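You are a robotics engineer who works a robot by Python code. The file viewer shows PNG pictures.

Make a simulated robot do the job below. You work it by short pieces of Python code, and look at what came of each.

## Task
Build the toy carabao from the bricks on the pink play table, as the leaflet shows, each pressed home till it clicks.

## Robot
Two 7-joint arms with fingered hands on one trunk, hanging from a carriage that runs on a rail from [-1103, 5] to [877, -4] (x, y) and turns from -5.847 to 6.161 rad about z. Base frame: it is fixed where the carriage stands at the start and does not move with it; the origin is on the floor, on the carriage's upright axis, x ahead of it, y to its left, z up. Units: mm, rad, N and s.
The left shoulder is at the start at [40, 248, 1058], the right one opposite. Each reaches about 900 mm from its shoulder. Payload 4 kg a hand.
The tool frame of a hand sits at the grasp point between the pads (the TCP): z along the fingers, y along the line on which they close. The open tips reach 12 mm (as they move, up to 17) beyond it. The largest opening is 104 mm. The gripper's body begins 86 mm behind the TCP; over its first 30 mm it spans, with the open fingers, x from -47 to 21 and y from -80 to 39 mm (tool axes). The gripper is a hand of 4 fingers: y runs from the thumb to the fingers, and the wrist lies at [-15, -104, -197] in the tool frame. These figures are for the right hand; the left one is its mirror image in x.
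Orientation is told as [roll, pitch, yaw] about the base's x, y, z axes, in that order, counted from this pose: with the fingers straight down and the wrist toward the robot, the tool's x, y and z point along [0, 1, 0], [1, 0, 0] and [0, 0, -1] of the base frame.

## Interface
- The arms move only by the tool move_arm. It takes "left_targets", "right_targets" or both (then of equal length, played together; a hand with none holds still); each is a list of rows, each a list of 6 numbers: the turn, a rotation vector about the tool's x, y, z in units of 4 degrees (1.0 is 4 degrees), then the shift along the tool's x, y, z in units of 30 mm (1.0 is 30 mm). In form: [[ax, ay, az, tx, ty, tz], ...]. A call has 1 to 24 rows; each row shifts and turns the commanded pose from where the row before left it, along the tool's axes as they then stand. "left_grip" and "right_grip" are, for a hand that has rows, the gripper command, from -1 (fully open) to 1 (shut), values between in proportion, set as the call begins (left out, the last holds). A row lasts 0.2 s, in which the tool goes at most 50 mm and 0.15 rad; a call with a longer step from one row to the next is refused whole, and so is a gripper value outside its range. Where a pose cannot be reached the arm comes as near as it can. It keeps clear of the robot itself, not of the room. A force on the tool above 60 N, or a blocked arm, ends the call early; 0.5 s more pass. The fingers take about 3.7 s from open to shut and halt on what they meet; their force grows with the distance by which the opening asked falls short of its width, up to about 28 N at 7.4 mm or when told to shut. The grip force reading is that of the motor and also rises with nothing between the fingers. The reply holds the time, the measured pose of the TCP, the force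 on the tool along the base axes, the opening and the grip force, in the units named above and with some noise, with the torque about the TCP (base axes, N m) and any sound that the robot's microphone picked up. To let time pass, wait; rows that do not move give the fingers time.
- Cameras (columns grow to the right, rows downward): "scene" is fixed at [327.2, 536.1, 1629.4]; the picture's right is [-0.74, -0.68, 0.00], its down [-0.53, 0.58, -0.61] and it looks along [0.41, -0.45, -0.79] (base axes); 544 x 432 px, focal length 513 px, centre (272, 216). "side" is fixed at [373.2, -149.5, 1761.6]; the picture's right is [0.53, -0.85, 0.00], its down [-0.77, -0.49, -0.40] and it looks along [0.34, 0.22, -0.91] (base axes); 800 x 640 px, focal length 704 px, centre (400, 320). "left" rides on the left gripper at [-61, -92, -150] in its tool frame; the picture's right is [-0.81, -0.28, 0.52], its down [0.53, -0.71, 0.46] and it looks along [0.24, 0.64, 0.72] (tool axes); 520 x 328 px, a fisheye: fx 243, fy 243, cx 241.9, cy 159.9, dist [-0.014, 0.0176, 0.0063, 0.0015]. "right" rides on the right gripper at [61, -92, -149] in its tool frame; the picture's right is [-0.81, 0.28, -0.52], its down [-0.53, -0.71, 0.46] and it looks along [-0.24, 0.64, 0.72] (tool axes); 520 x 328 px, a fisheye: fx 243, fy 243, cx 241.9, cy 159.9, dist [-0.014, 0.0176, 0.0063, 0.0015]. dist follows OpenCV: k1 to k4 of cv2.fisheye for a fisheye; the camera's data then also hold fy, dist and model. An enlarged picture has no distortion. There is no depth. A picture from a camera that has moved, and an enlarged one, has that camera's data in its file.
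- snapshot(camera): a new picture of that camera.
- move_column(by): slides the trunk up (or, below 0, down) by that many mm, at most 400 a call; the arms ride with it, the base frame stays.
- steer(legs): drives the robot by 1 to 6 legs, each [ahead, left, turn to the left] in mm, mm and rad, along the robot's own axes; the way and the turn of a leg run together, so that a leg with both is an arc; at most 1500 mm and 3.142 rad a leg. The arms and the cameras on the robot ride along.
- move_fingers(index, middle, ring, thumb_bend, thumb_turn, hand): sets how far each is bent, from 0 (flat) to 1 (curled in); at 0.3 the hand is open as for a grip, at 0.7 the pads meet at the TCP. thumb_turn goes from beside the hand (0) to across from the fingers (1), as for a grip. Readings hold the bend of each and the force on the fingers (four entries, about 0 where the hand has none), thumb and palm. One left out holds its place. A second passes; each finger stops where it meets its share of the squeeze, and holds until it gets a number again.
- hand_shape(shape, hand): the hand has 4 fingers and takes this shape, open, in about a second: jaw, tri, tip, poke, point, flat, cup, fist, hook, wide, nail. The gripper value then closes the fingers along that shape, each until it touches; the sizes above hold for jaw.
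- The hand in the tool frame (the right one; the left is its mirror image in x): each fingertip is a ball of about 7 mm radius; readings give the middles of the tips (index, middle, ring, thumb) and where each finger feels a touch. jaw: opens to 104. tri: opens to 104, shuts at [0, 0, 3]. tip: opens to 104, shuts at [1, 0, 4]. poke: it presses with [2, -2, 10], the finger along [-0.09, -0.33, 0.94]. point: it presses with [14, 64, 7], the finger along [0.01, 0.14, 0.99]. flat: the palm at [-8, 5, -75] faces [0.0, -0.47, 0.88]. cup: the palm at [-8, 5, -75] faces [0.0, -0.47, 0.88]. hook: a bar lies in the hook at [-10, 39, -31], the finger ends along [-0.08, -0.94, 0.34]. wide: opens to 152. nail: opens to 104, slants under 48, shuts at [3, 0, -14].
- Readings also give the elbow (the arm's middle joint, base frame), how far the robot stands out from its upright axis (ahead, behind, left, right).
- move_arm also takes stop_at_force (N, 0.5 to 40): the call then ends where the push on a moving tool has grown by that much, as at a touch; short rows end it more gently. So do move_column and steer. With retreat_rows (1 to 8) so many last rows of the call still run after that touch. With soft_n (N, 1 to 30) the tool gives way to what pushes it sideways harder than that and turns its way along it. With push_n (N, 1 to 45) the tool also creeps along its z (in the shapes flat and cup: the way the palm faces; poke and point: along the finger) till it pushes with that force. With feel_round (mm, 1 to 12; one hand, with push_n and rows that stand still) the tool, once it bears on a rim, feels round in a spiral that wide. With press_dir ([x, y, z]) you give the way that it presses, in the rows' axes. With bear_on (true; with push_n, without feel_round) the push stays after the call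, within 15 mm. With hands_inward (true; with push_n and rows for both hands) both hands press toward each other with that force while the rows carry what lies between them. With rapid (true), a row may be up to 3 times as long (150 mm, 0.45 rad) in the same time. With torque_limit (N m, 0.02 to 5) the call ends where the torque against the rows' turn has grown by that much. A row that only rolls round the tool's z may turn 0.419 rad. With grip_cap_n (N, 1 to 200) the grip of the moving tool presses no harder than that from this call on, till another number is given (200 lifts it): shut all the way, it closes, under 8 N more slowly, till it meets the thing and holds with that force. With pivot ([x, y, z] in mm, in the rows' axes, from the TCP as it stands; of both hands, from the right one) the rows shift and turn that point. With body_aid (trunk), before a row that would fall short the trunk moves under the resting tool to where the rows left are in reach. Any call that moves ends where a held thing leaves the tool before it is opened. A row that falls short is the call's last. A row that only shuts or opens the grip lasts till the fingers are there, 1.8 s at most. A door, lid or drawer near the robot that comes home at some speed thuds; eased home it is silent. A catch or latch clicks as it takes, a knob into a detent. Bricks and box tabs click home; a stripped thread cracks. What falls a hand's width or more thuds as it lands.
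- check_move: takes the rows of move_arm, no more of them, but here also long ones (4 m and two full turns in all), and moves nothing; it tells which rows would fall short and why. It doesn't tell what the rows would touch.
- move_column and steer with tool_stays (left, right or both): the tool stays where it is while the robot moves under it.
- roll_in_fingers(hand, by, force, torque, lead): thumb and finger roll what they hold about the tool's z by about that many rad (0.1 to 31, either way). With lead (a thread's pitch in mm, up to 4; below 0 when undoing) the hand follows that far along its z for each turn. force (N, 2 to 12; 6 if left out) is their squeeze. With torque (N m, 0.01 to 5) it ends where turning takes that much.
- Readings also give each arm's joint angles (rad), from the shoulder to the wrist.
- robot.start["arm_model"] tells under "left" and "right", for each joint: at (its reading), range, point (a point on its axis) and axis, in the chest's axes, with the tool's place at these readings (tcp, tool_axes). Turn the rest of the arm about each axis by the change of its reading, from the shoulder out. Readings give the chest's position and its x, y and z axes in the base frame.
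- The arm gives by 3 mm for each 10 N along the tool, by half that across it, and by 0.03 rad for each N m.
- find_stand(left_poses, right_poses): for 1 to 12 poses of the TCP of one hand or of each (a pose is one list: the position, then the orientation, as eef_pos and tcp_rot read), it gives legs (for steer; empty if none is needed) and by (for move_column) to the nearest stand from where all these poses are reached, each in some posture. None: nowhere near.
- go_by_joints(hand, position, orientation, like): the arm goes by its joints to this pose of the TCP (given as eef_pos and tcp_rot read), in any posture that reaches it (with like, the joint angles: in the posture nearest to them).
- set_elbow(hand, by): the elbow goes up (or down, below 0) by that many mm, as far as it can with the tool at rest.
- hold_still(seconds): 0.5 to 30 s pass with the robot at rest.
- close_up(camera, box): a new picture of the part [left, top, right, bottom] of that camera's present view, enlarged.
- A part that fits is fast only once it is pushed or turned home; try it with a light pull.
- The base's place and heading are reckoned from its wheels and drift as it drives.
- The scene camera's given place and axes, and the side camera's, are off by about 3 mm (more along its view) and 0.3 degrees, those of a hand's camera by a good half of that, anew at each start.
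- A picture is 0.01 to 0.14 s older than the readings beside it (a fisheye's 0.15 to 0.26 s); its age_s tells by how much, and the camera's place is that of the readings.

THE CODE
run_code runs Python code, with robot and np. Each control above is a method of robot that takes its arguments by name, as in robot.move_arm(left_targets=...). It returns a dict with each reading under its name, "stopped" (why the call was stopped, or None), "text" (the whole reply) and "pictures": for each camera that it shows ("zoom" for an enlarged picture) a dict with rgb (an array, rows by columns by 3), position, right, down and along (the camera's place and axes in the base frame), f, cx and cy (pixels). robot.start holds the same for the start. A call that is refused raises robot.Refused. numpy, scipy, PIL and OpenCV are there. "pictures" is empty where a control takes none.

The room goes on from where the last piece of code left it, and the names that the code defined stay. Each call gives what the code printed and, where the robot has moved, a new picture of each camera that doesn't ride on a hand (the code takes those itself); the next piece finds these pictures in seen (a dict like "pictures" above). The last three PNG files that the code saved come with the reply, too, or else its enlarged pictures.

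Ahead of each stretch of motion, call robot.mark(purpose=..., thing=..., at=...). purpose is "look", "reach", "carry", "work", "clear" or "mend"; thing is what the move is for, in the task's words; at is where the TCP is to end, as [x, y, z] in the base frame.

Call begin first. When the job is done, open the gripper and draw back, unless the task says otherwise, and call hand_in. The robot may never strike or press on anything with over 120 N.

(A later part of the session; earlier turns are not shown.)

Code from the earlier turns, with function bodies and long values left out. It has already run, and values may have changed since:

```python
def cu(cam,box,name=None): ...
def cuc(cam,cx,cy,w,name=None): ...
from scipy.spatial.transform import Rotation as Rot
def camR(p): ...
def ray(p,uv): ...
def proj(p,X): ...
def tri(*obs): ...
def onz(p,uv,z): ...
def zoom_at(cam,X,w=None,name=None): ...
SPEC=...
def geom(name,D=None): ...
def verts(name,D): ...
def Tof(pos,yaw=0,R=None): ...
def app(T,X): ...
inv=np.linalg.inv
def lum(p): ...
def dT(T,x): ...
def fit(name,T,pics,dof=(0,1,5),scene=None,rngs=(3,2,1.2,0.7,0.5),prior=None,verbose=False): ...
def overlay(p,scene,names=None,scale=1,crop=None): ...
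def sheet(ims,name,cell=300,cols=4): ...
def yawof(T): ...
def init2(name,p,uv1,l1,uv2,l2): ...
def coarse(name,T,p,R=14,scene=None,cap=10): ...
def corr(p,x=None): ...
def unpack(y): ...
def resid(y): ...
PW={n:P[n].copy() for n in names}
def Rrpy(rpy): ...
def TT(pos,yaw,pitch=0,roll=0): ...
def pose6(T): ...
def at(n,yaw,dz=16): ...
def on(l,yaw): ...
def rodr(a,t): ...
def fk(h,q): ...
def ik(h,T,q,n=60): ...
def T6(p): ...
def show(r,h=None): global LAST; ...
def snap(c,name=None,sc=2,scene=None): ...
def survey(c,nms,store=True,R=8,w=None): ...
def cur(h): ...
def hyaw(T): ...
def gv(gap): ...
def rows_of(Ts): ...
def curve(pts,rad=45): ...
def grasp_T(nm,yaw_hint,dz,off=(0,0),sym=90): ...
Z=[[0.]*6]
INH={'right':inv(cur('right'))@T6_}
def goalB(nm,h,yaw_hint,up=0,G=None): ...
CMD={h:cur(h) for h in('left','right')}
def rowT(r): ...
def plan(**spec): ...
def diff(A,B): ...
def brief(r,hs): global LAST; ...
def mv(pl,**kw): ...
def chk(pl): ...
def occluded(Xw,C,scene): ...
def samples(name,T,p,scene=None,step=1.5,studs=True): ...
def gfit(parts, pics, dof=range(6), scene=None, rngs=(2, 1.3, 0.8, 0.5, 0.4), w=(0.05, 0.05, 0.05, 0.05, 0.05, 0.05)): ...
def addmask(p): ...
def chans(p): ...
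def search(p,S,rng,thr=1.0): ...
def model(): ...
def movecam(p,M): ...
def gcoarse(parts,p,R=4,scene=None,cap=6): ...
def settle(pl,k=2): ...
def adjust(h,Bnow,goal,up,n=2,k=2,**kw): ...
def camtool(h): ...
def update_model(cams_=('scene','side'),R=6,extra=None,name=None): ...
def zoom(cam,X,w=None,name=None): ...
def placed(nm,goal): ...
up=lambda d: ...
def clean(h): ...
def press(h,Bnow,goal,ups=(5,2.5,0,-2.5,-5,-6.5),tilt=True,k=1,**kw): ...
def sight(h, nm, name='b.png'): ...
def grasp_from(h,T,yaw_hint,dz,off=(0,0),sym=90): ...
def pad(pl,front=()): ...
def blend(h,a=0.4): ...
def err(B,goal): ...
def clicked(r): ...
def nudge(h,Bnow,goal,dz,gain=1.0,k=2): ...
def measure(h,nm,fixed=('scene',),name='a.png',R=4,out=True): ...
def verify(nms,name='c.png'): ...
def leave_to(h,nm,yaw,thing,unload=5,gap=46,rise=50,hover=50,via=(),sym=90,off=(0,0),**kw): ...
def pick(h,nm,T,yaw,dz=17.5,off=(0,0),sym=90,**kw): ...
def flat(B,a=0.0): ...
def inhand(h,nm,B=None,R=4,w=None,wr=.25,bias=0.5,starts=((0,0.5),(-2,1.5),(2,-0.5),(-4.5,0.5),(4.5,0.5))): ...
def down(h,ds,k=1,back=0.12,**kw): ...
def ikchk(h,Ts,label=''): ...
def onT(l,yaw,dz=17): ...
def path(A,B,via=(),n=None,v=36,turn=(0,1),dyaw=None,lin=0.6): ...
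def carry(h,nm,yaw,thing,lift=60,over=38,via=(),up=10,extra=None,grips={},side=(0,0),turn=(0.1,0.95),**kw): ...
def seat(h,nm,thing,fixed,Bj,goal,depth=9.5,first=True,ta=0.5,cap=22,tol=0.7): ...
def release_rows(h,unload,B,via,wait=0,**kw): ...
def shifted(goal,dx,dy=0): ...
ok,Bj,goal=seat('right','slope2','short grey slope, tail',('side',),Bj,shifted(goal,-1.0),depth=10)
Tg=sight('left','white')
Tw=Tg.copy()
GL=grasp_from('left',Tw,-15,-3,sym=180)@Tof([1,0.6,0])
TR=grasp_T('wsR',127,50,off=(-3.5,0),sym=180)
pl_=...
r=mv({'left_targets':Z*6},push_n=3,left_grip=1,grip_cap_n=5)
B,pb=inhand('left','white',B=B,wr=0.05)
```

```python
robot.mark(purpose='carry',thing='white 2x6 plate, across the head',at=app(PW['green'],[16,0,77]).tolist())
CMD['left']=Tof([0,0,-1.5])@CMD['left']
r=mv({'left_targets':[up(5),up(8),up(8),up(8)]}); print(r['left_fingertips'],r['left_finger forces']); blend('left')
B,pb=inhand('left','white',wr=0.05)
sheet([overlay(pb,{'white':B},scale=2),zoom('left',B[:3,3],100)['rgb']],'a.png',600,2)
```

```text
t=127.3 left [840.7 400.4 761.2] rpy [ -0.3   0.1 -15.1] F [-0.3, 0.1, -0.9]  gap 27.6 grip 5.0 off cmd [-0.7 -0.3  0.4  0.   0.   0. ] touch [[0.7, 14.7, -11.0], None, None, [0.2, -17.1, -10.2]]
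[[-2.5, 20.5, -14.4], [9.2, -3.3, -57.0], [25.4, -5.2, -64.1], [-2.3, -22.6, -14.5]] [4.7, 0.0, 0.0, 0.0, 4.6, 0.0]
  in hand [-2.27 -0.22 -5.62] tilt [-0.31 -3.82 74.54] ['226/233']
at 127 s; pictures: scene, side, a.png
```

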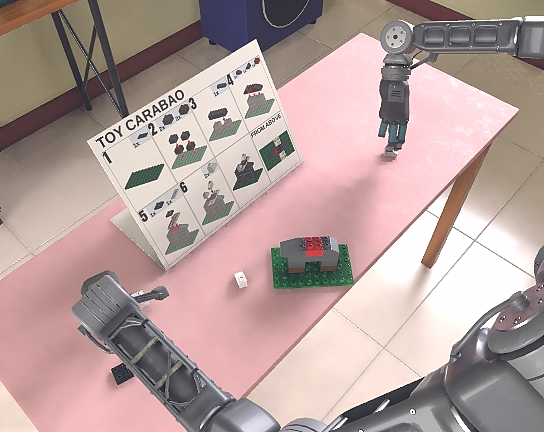

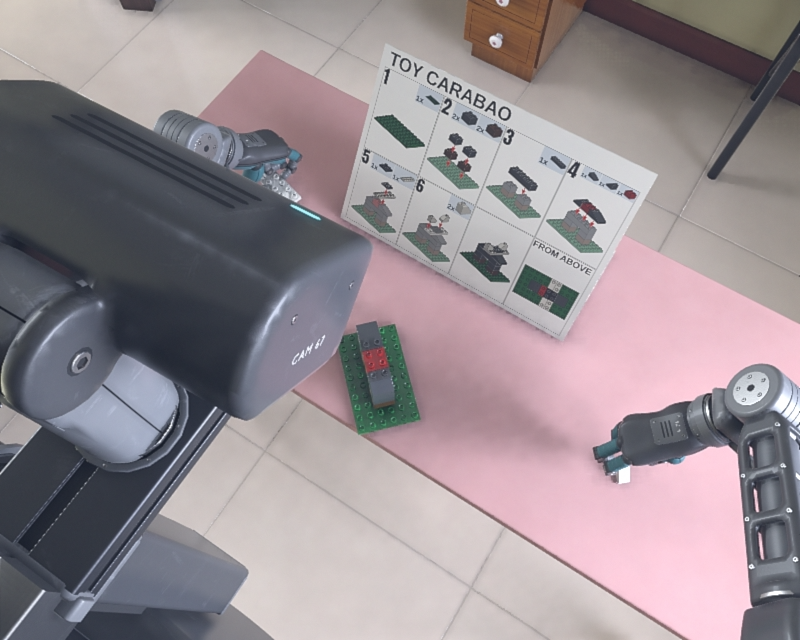

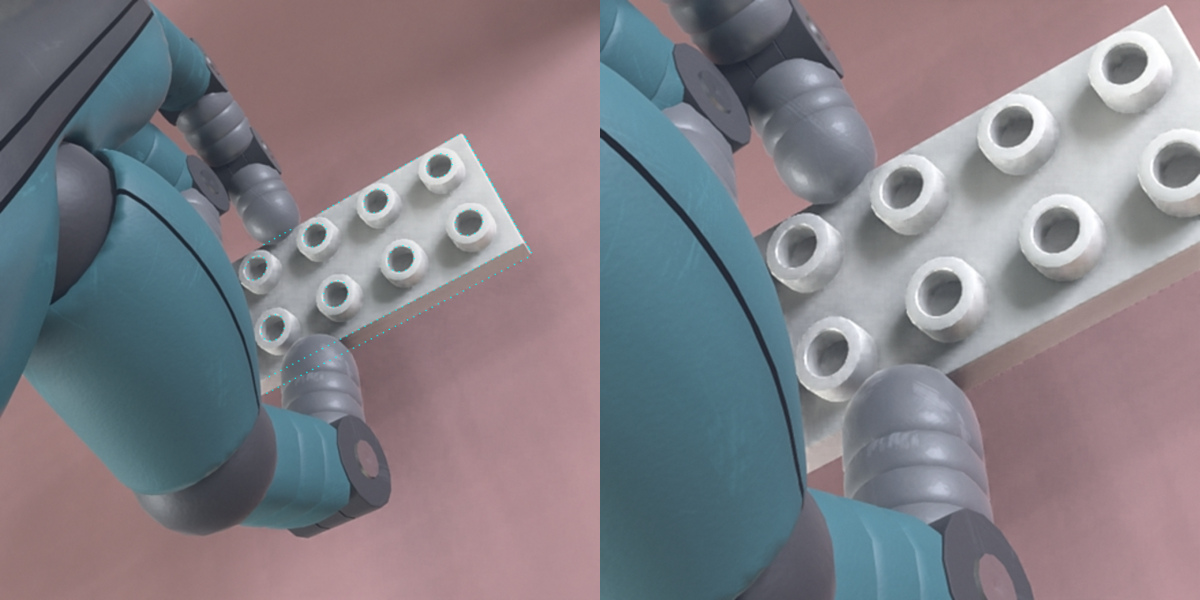

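```python
def inhand(h,nm,B=None,R=4,w=None,wr=None,bias=0.5,starts=((0,0.5),(-2,1.5),(2,-0.5),(-4.5,0.5),(4.5,0.5))):
    B0=cur(h)@INH[h] if B is None else B
    plate=SPEC[nm][2]=='p'; wr=wr or (0.05 if plate else 0.25)
    c=app(B0,[0,0,geom(nm)['h']*0.7]); B=B0 if plate else Tof(c-[0,0,geom(nm)['h']*0.7],yawof(B0))
    pb=zoom(h,c,w or (170 if SPEC[nm][0]>3 else 110)); best=None
    d=B[:3,3]-pb['position']; d/=np.linalg.norm(d)
    cands=[dT(B,np.r_[d*dd,0,0,dy]) for dy,dd in starts]
    if plate: cands+=[dT(B,np.r_[d*0.5,cur(h)[:3,1]*a]) for a in(-10,-5,5,10)]
    for B1 in cands:
        B1=gcoarse({nm:B1},pb,R)@B1
        M,x,i=gfit({nm:B1},[pb],rngs=(1.2,0.8,0.6,0.4),w=(.1,.1,.1,wr,wr,wr)); k=int(i[0].split('/')[0])
        if best is None or k>best[0]+2: best=(k,M@B1,i)
    B=Tof(-bias*d)@best[1]; INH[h]=inv(cur(h))@B
    print('  in hand',INH[h][:3,3],'tilt',Rot.from_matrix(B[:3,:3]).as_euler('ZYX',degrees=True)[::-1],best[2])
    return B,pb
Bt=goalB('white','left',46,12)@inv(INH['left'])
pl_=plan(left=dict(B=Bt,via=[CMD['left'][:3,3]+[-15,-20,85],Bt[:3,3]+[0,0,28]],v=44,turn=(0,0.95))); print(len(pl_['left_targets']),pose6(Bt))
if chk(pl_):
    r=mv(settle(pl_)); blend('left'); print(r['left_fingertips'],r['left_finger forces'])
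    Bw,Bj,goal=measure('left','white',('scene','side'))
```

```text
14 [660.6014425867987, 84.5945246736676, 827.9326692706666, -0.07271743314047274, 0.006871016478065428, 0.8121350125118986]
t=130.6 left [661.2  85.2 827.6] rpy [-4.1 -0.1 46.5] F [0.6, -0.1, 0.7] [0.22, 0.63, -0.08] gap 25.7 grip 5.1 off cmd [ 0.6  0.6 -0.3  0.4 -0.3 -0.1] touch [[-0.1, 15.5, -8.7], None, None, [1.8, -16.8, -7.1]]
[[-3.6, 18.9, -12.6], [9.2, -3.3, -57.0], [25.4, -5.2, -64.1], [-1.0, -23.1, -14.0]] [4.5, 0.0, 0.0, 0.0, 4.7, 0.0]
  in hand [-1.48 -0.25 -3.1 ] tilt [ -4.19  -5.06 134.83] ['218/224']
  model by hand cam [ 1.22  1.54 -0.32  0.13  0.09  0.09] ['946/1074']
  scene model moved [-0.01  0.04  0.  ] ['1218/1427'] brick off [-0.04  0.54] ['159/191']
  side model moved [-0.01 -0.14 -0.03] ['572/765'] brick off [-0.    0.29] ['181/236']
  ERR hand : [-1.15  0.64  9.41  4.85 -4.22 -1.64]
  ERR joint: [-0.8   0.79  8.89  4.96 -4.24 -1.57] ['216/224', '165/199', '188/236']
at 131 s; pictures: scene, side, a.png
```

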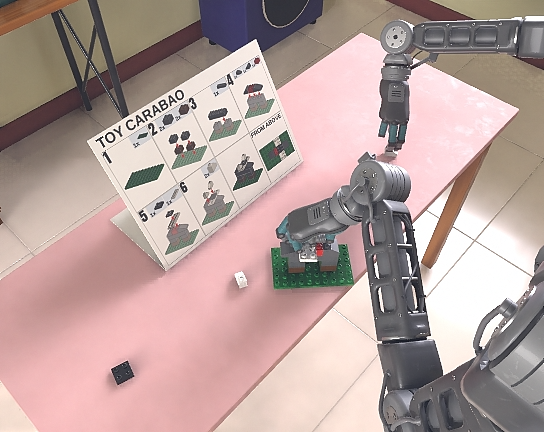

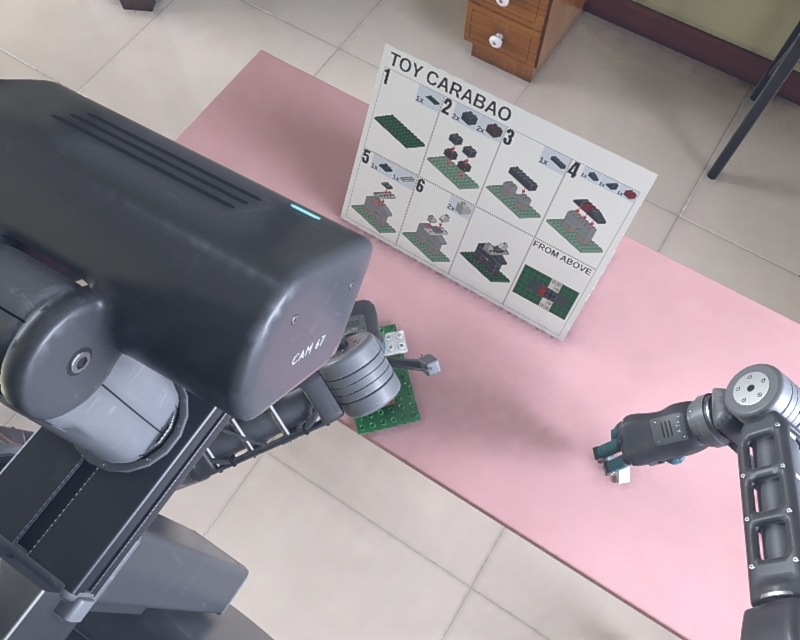

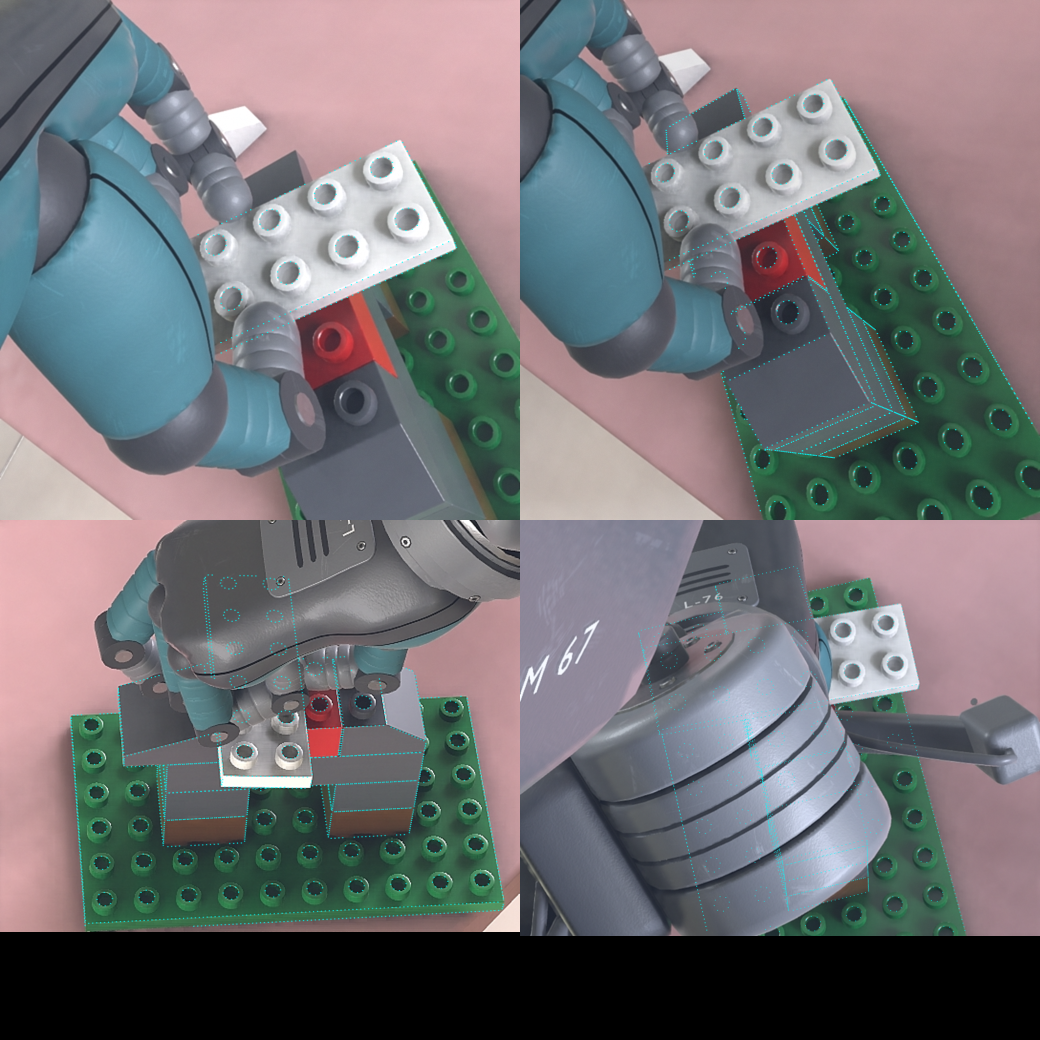

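```python
r=adjust('left',Bj,goal,6.2,n=2,k=1); print(r['left_fingertips'],r['left_finger forces'])
Bw,Bj,goal=measure('left','white',('scene','side'))
```

```text
t=131.4 left [659.6  86.4 823.6] rpy [-9.   4.5 47.8] F [-0.4, 0.1, -0.2]  gap 25.7 grip 5.7 off cmd [-2.4  1.9 -1.3  0.2 -0.1 -0.1] touch [[0.6, 14.6, -9.4], None, None, [1.6, -17.2, -7.0]]
[[-3.6, 18.9, -12.6], [9.2, -3.3, -57.0], [25.4, -5.2, -64.1], [-1.0, -23.1, -14.0]] [4.6, 0.0, 0.0, 0.0, 4.7, 0.0]
  in hand [-1.47 -0.25 -3.08] tilt [  0.29  -0.03 136.24] ['205/223']
  model by hand cam [-1.58  1.71 -1.56 -0.65  0.25  0.05] ['850/943']
  scene model moved [-0.    0.01  0.  ] ['1210/1415'] brick off [-1.17  0.83] ['158/186']
  side model moved [-0.01 -0.11 -0.03] ['767/927'] brick off [-0.82 -0.21] ['163/220']
  ERR hand : [-0.35  0.05  6.91  0.3  -0.35 -0.01]
  ERR joint: [-0.46  0.19  6.96  0.43 -0.31  0.14] ['210/223', '102/148', '95/177']
at 131 s; pictures: scene, side, a.png
```

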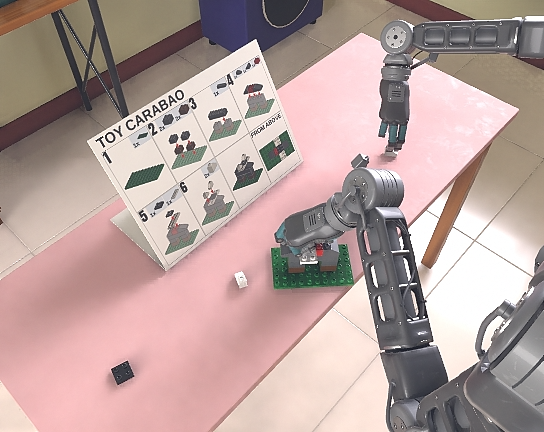

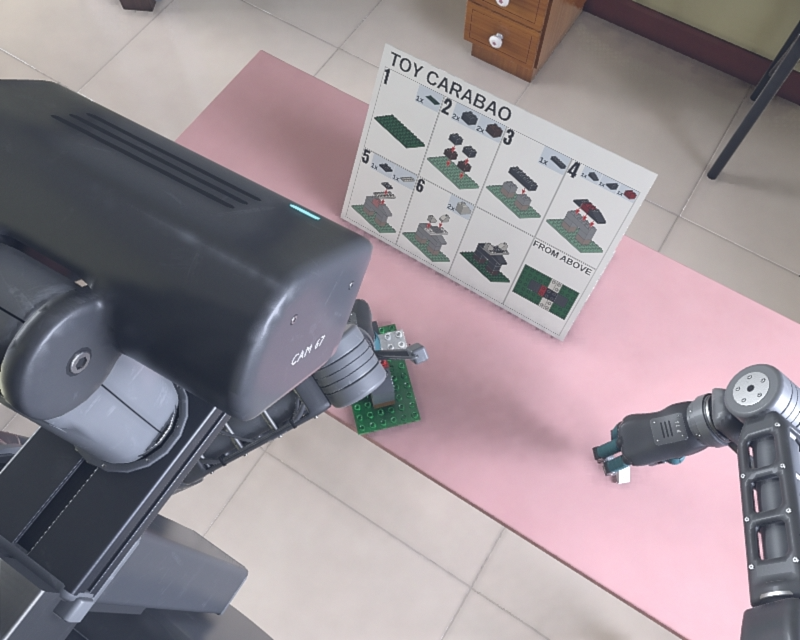

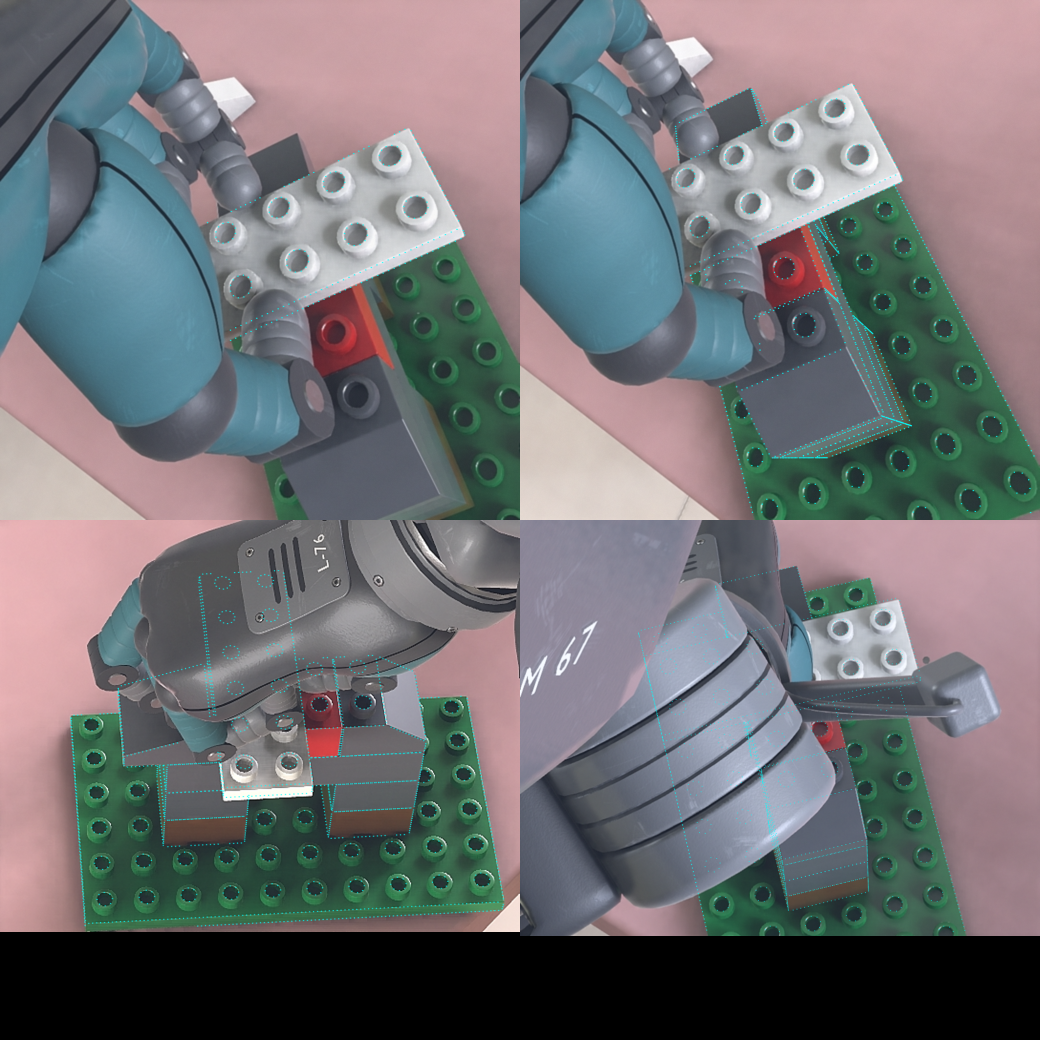

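```python
def fixedfit(nm,B,dof=(0,1,2,5),extra=()):
    ps_=[zoom(c,B[:3,3]) for c in('scene','side')]+list(extra)
    M,x,i=gfit({nm:B},ps_,dof=dof,scene=model(),rngs=(2,1.5,1,0.7,0.5)); B2=M@B
    return B2,i
Bf,i=fixedfit('white',Tof([-0.6,0.1,-1])@Bw); e=err(Bf,goal); print(e,i)
if np.hypot(*e[:2])<1.6:
    robot.mark(purpose='work',thing='white 2x6 plate, across the head',at=(cur('left')[:3,3]-[0,0,6]).tolist())
    press('left',flat(Bf),goal,ups=(5,3,1.5),k=2)
    Bw,Bj,goal=measure('left','white',('scene','side'))
```

```text
[-0.55  0.25  5.05  0.31 -0.35  0.31] ['141/176', '182/233']
t=132.5 left [661.4  85.8 822.5] rpy [-9.2  4.6 47.3] F [0.0, -0.8, 2.9] [0.17, -1.04, 3.21] gap 25.6 grip 5.1 off cmd [-1.1  1.   1.1 -0.  -0.2 -0.2] touch [[0.5, 15.8, -8.5], None, None, [1.8, -16.6, -7.1]]
   fingers [5.6, 0.1, 0.0, 0.0, 6.7, 0.1] torque [-0.03, 0.03, 0.01]
  in hand [-1.64 -0.32 -3.53] tilt [  0.38   1.69 136.3 ] ['209/220']
  model by hand cam [ 0.28  2.15  0.58 -0.03 -0.   -0.07] ['852/951']
  scene model moved [ 0.56 -0.43 -0.06] ['1214/1405'] brick off [-0.11  0.51] ['148/181']
  side model moved [ 0.01 -0.12 -0.07] ['734/896'] brick off [-0.12  0.13] ['151/201']
  ERR hand : [-0.21 -0.27  3.99 -1.67  0.36  0.16]
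  ERR joint: [ 0.06 -0.15  3.46 -1.62 -0.02  0.17] ['194/221', '150/181', '146/206']
at 133 s; pictures: scene, side, a.png
```

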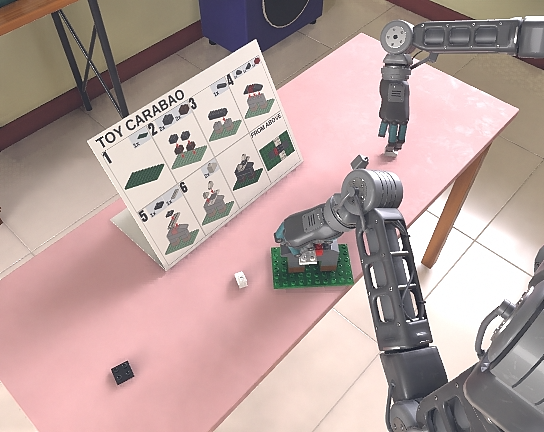

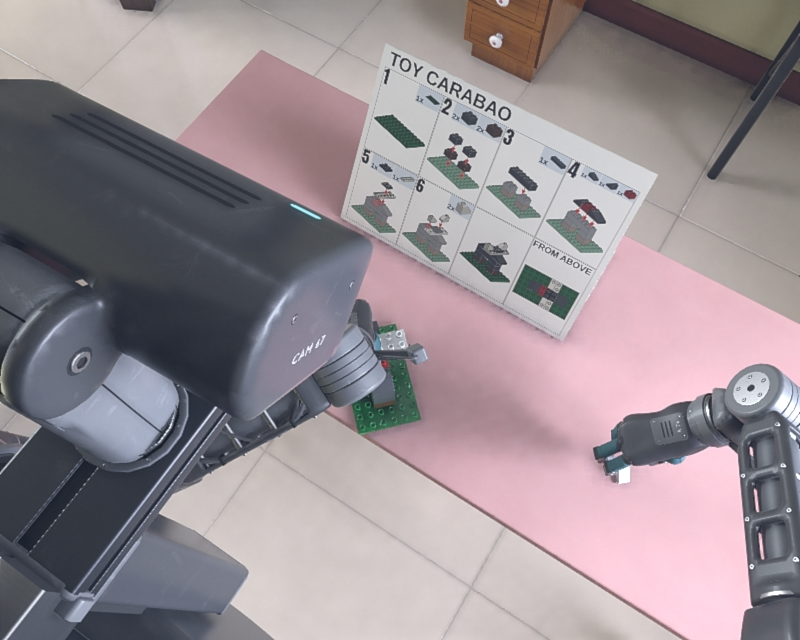

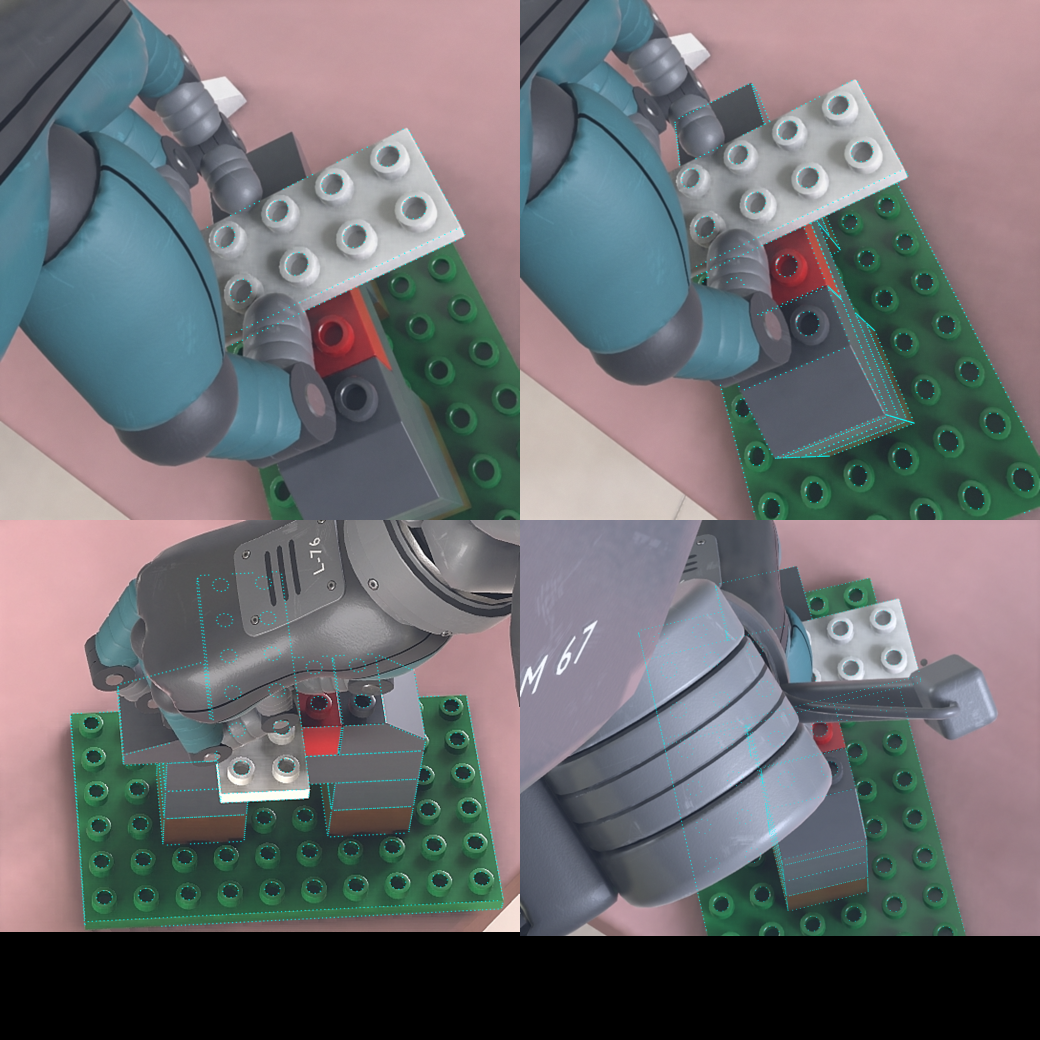

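```python
r=down('left',[1.5,4.5,7,9],grip_cap_n=15,k=2); print(r['left_fingertips'])
Bw,Bj,goal=measure('left','white',('scene','side'))
```

```text
t=133.8 left [661.2  85.  817.6] rpy [-9.6  4.6 47.5] F [-3.0, 1.2, 15.6] [-2.13, 0.16, 16.5] gap 27.0 grip 14.8 off cmd [-0.6  1.   5.2 -0.2 -0.5 -0. ] touch [[1.0, 15.1, -8.3], None, None, [2.1, -17.4, -9.2]]
   fingers [17.2, 0.0, 0.0, 0.0, 28.6, 0.1] torque [-0.07, 0.05, 0.0]
[[-2.8, 19.1, -13.4], [8.8, -3.3, -57.8], [24.6, -3.5, -65.5], [-2.1, -22.0, -15.1]]
  in hand [-2.18 -0.03 -5.18] tilt [  0.46   6.69 136.3 ] ['215/238']
  model by hand cam [-0.22  1.99 -0.99 -0.05  0.07  0.02] ['854/947']
  scene model moved [ 0.35 -0.19 -0.07] ['1199/1380'] brick off [-0.11  0.47] ['152/189']
  side model moved [-0.03 -0.07 -0.05] ['757/916'] brick off [-0.08  0.01] ['186/235']
  ERR hand : [-0.2  -0.42  2.36 -6.7   0.37  0.11]
  ERR joint: [ 0.01 -0.38  1.91 -6.85  0.07  0.07] ['207/242', '146/186', '198/236']
at 134 s; pictures: scene, side, a.png
```

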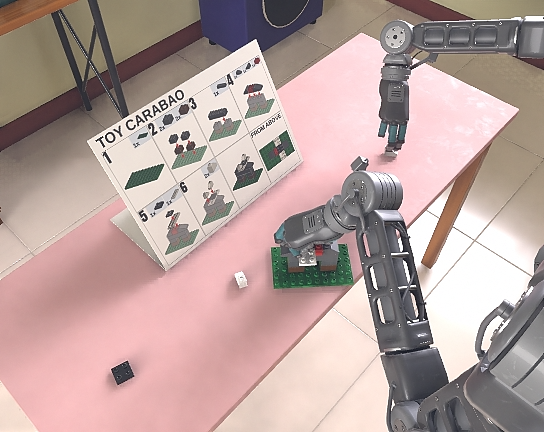

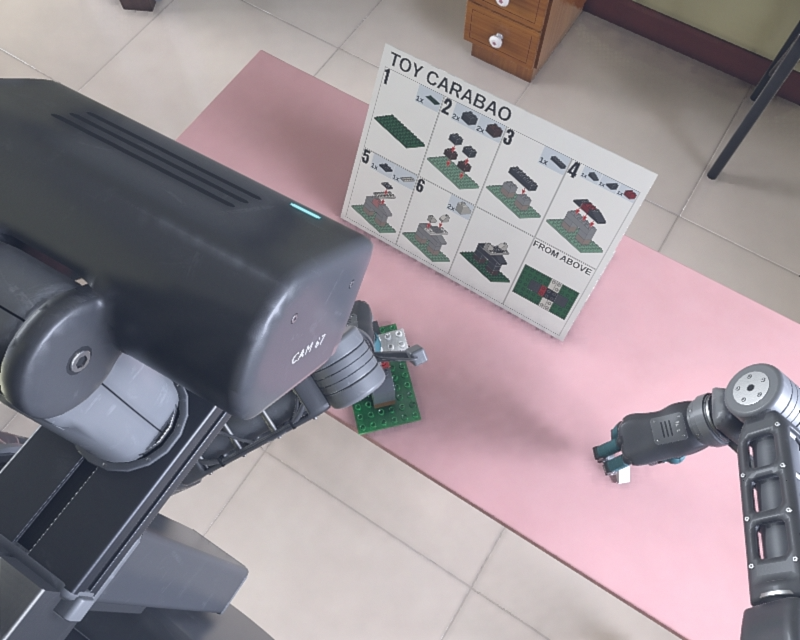

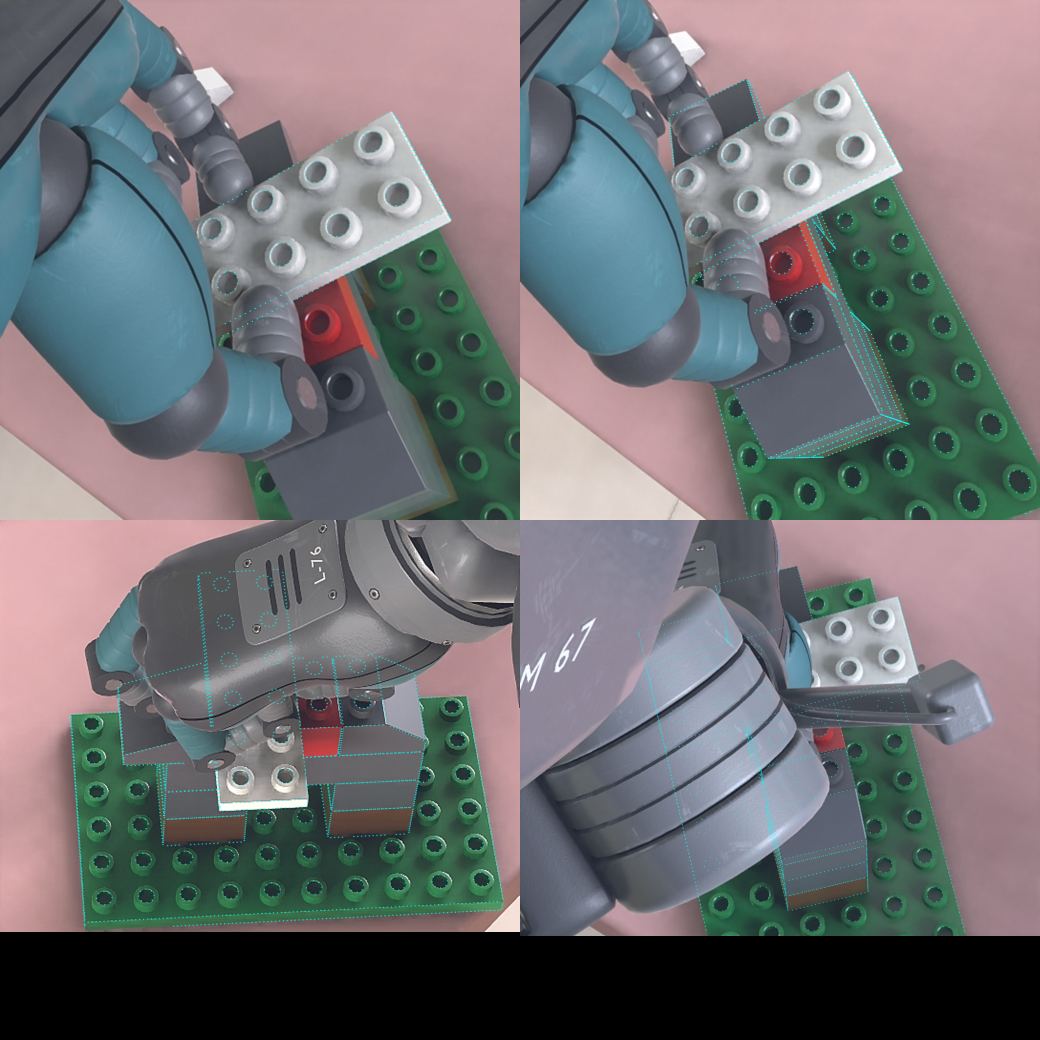

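```python
robot.mark(purpose='work',thing='white 2x6 plate, press from above',at=app(PW['green'],[16,0,87]).tolist())
PT=np.array([-2.5,-0.5,-7.])
def press_pose(l,yaw,offw=(0.4,1.8,0.3)): return TT(app(PW['green'],l)+offw,yaw)@Tof(-PT)
yawM=yawof(PW['green']); Tp=press_pose([16,-2,83.2+19],yawM)
A0=Tof([0,0,2.5])@CMD['left']; A=Tof([0.5,0.5,5.5])@CMD['left']; A2=Tof([0,0,3])@A
r=mv({'left_targets':rows_of([CMD['left'],A0,A,A2])+rows_of(path(A2,Tp,n=3))},left_grip=gv(38),grip_cap_n=10); blend('left')
Bf,i=fixedfit('white',Bj,dof=range(6)); print(err(Bf,goal),i)
r=mv({'left_targets':Z},left_grip=1); print(r['left_fingertips'],r['left_finger forces'])
INH['left']=inv(cur('left'))@Tof([0.4,1.8,0])@Bf
Bw,Bj,goal=measure('left','white',('scene','side'))
```

```text
t=135.5 left [661.3  86.  832.4] rpy [-0.4 -0.3 46. ] F [0.1, -0.2, -1.2]  gap 39.6 grip 0.1 off cmd [-1.8  0.9 -1.6 -0.  -0.5 -0.1] touch 
[-0.02 -0.46  1.87 -6.92 -0.13  0.01] ['205/238', '173/220']
t=137.6 left [661.3  85.9 832.1] rpy [-0.5 -0.3 46.1] F [0.6, -0.3, -0.2] [-0.14, -0.1, 0.13] gap 0.0 grip 3.4 off cmd [-1.1  0.4 -1.3 -0.1 -0.6 -0. ] touch 
[[-4.1, 5.1, -13.5], [8.8, -4.2, -48.2], [24.4, -6.8, -54.7], [-1.1, -6.7, -13.7]] [0.1, 0.0, 0.1, 0.1, 0.0, 0.1]
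  in hand [-1.82  0.2   8.68] tilt [  0.03   6.93 136.02] ['205/218']
  model by hand cam [-0.33  2.39 -0.12  0.02  0.06  0.16] ['866/1110']
  scene model moved [ 0.01  0.02 -0.  ] ['1229/1401'] brick off [-0.17 -0.23] ['189/221']
  side model moved [-0.19 -0.1   0.1 ] ['408/608'] brick off [ 0.18 -0.02] ['172/221']
  ERR hand : [ 0.09 -0.4   1.86 -6.99  0.01 -0.21]
  ERR joint: [-0.05 -0.36  1.98 -6.9   0.16  0.  ] ['191/219', '190/228', '155/214']
at 138 s; pictures: scene, side, a.png
```

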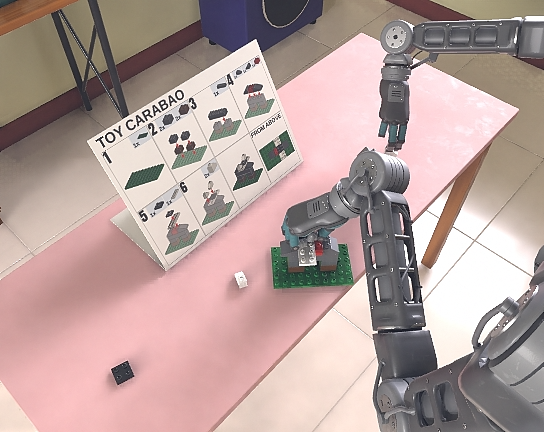

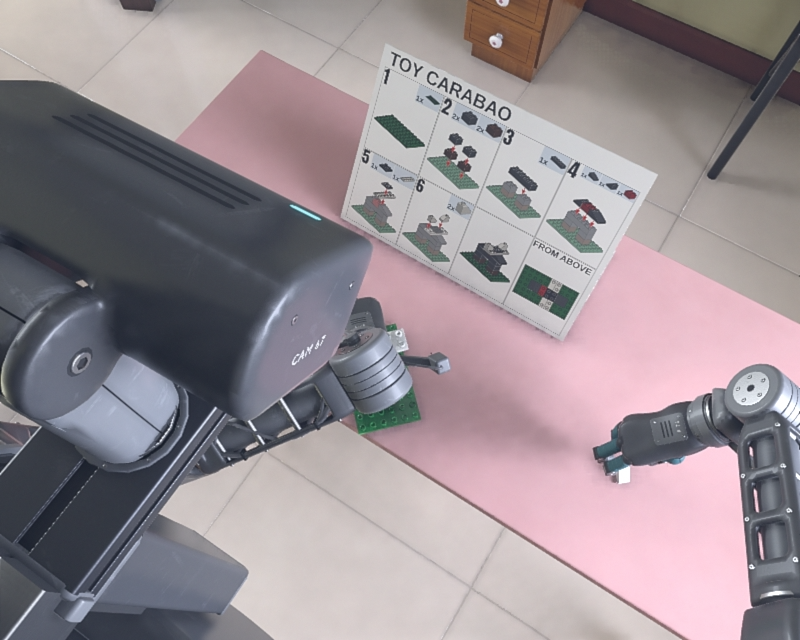

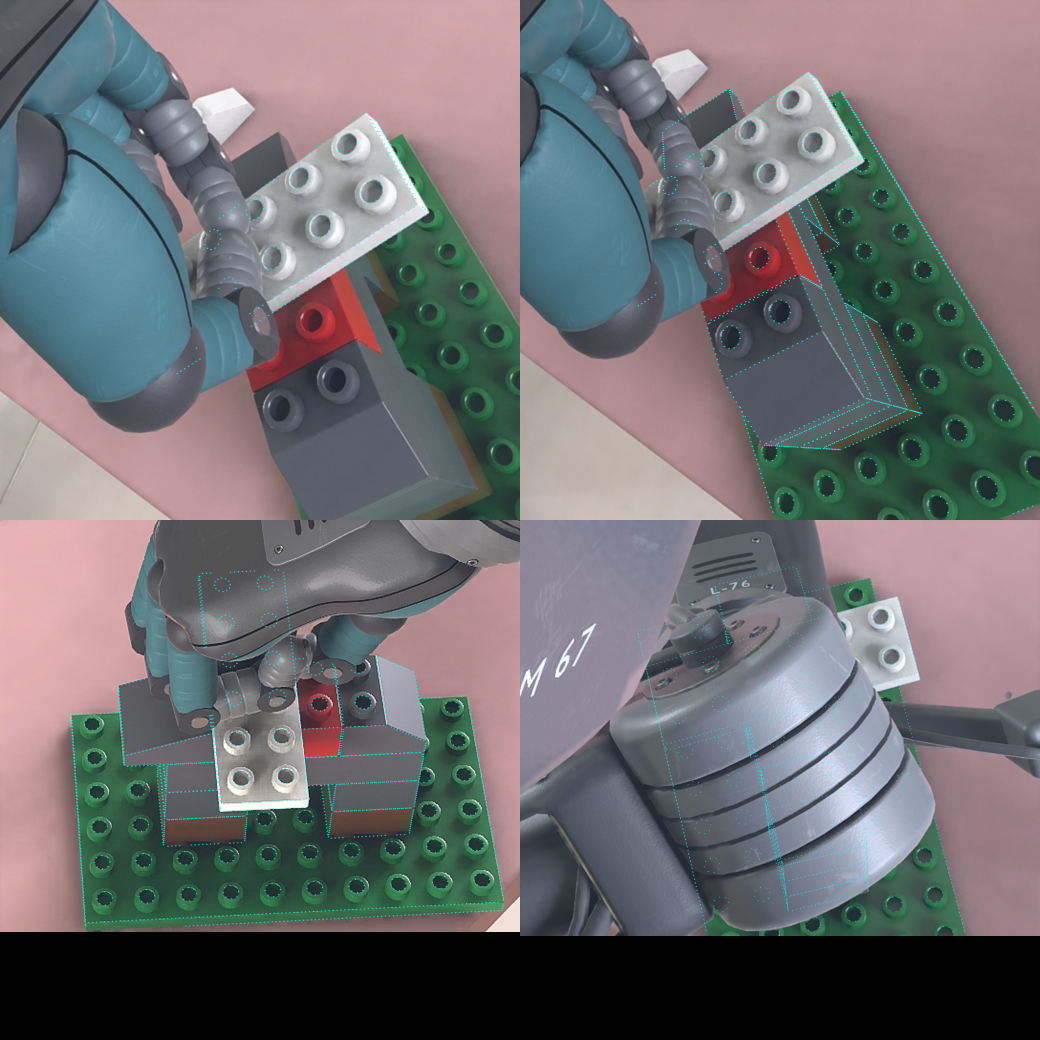

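```python
T1=CMD['left']@Tof([-1.5,0,0])
Ts=[CMD['left']]+[Tof([0,0,-d])@T1 for d in(2,5,8,11,13)]
r=mv(settle({'left_targets':rows_of(Ts)},2),stop_at_force=28); print(r['left_fingertips'],r['left_finger forces'])
INH['left']=inv(cur('left'))@Tof([0.4,1.8,0])@goal
Bw,Bj,goal=measure('left','white',('scene','side'))
```

```text
t=139.4 left [664.5  84.4 825.9] rpy [-0.9 -0.5 46.1] F [-1.3, 1.4, 12.6] [-0.61, 1.19, 12.64] gap 0.0 grip 9.3 off cmd [ 1.  -0.   5.5 -0.2 -1.  -0. ] touch [[-6.4, 1.5, -10.6], None, None, None]
[[-6.5, 2.4, -14.9], [7.8, -2.1, -57.3], [24.6, -4.0, -65.2], [-3.6, -7.2, -16.3]] [23.5, 0.0, 0.1, 0.1, 0.1, 0.0]
  in hand [ 0.24 -1.41  2.76] tilt [  1.5   -0.71 135.78] ['174/203']
  model by hand cam [ 0.15  1.31  0.5   0.03  0.24 -0.14] ['861/1065']
  scene model moved [ 0.57 -0.41 -0.19] ['1258/1415'] brick off [-0.25  0.29] ['185/225']
  side model moved [-0.24 -0.19  0.03] ['429/685'] brick off [0.12 0.17] ['138/202']
  ERR hand : [-0.16 -0.29  0.96  0.52  1.35 -0.14]
  ERR joint: [-0.08 -0.23  0.71  0.3   1.38 -0.02] ['171/206', '181/227', '142/198']
at 139 s; pictures: scene, side, a.png
```

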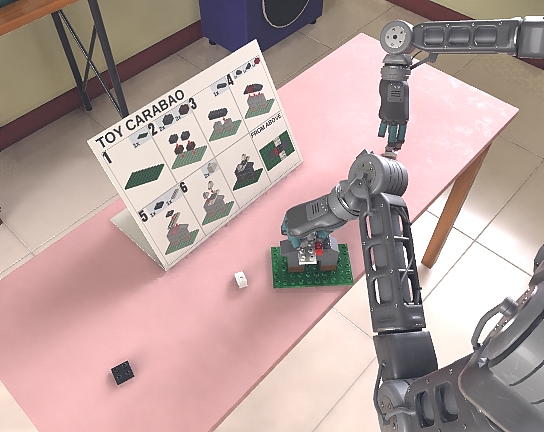

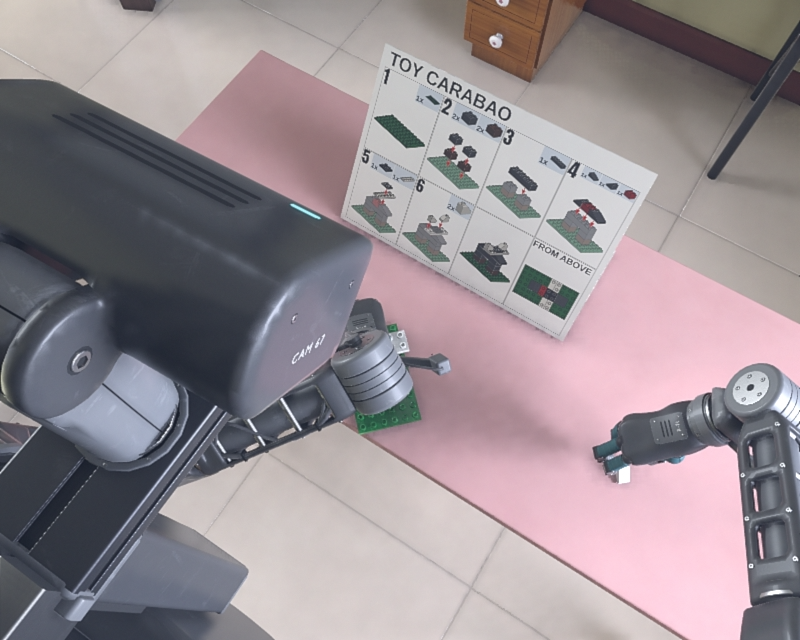

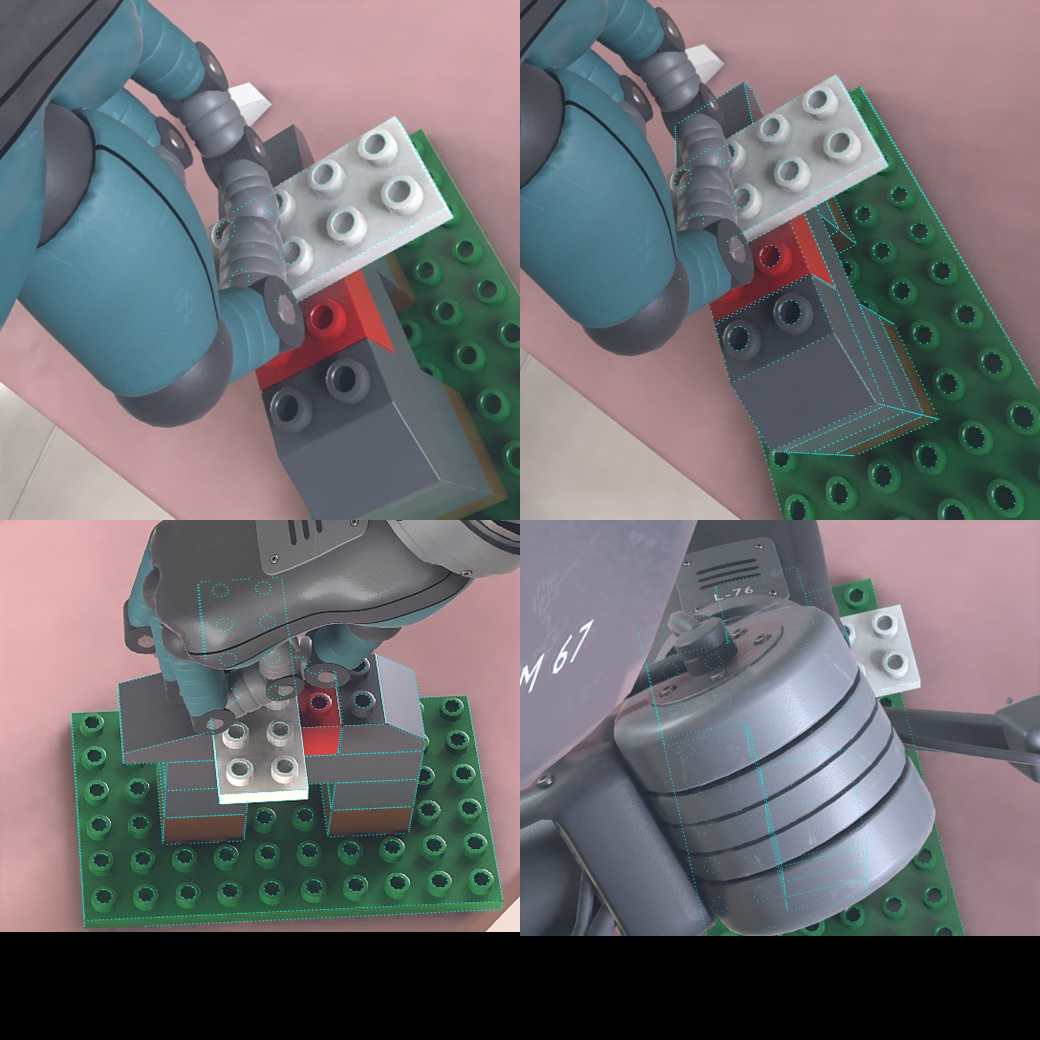

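```python
r=mv(settle({'left_targets':[[0,0,0,1/30,-1/30,2/30],[0,0,0,0.5/30,-1/30,2/30]]},2)); print(r['left_fingertips'],r['left_finger forces'])
Bw,Bj,goal=measure('left','white',('scene','side'))
```

```text
t=140.3 left [664.6  84.2 825.4] rpy [-0.9 -0.7 46.2] F [0.0, 1.6, 19.6] [-0.64, 2.04, 19.83] gap 0.0 grip 9.9 off cmd [ 3.6  0.2  9.  -0.1 -1.1  0.2] touch [[-7.6, 1.7, -9.8], None, None, None]
   >> None ['heard: click']
[[-6.3, 2.8, -16.1], [7.8, -2.1, -57.3], [24.6, -4.0, -65.2], [-2.9, -8.0, -16.6]] [36.0, 0.0, 0.1, 0.0, 0.1, 0.0]
  in hand [ 0.19 -1.42  2.38] tilt [  0.37  -0.81 135.71] ['172/202']
  model by hand cam [-0.1   1.47  0.56  0.02  0.14  0.1 ] ['865/1064']
  scene model moved [-0.   -0.02 -0.01] ['1200/1400'] brick off [-0.32  0.39] ['191/231']
  side model moved [ 0.05  0.04 -0.02] ['426/681'] brick off [-0.18 -0.  ] ['148/202']
  ERR hand : [-0.18 -0.29  0.76  0.69  0.28 -0.27]
  ERR joint: [-0.2  -0.2   0.53  0.3   0.37 -0.31] ['161/208', '185/223', '151/205']
at 140 s; pictures: scene, side, a.png
```

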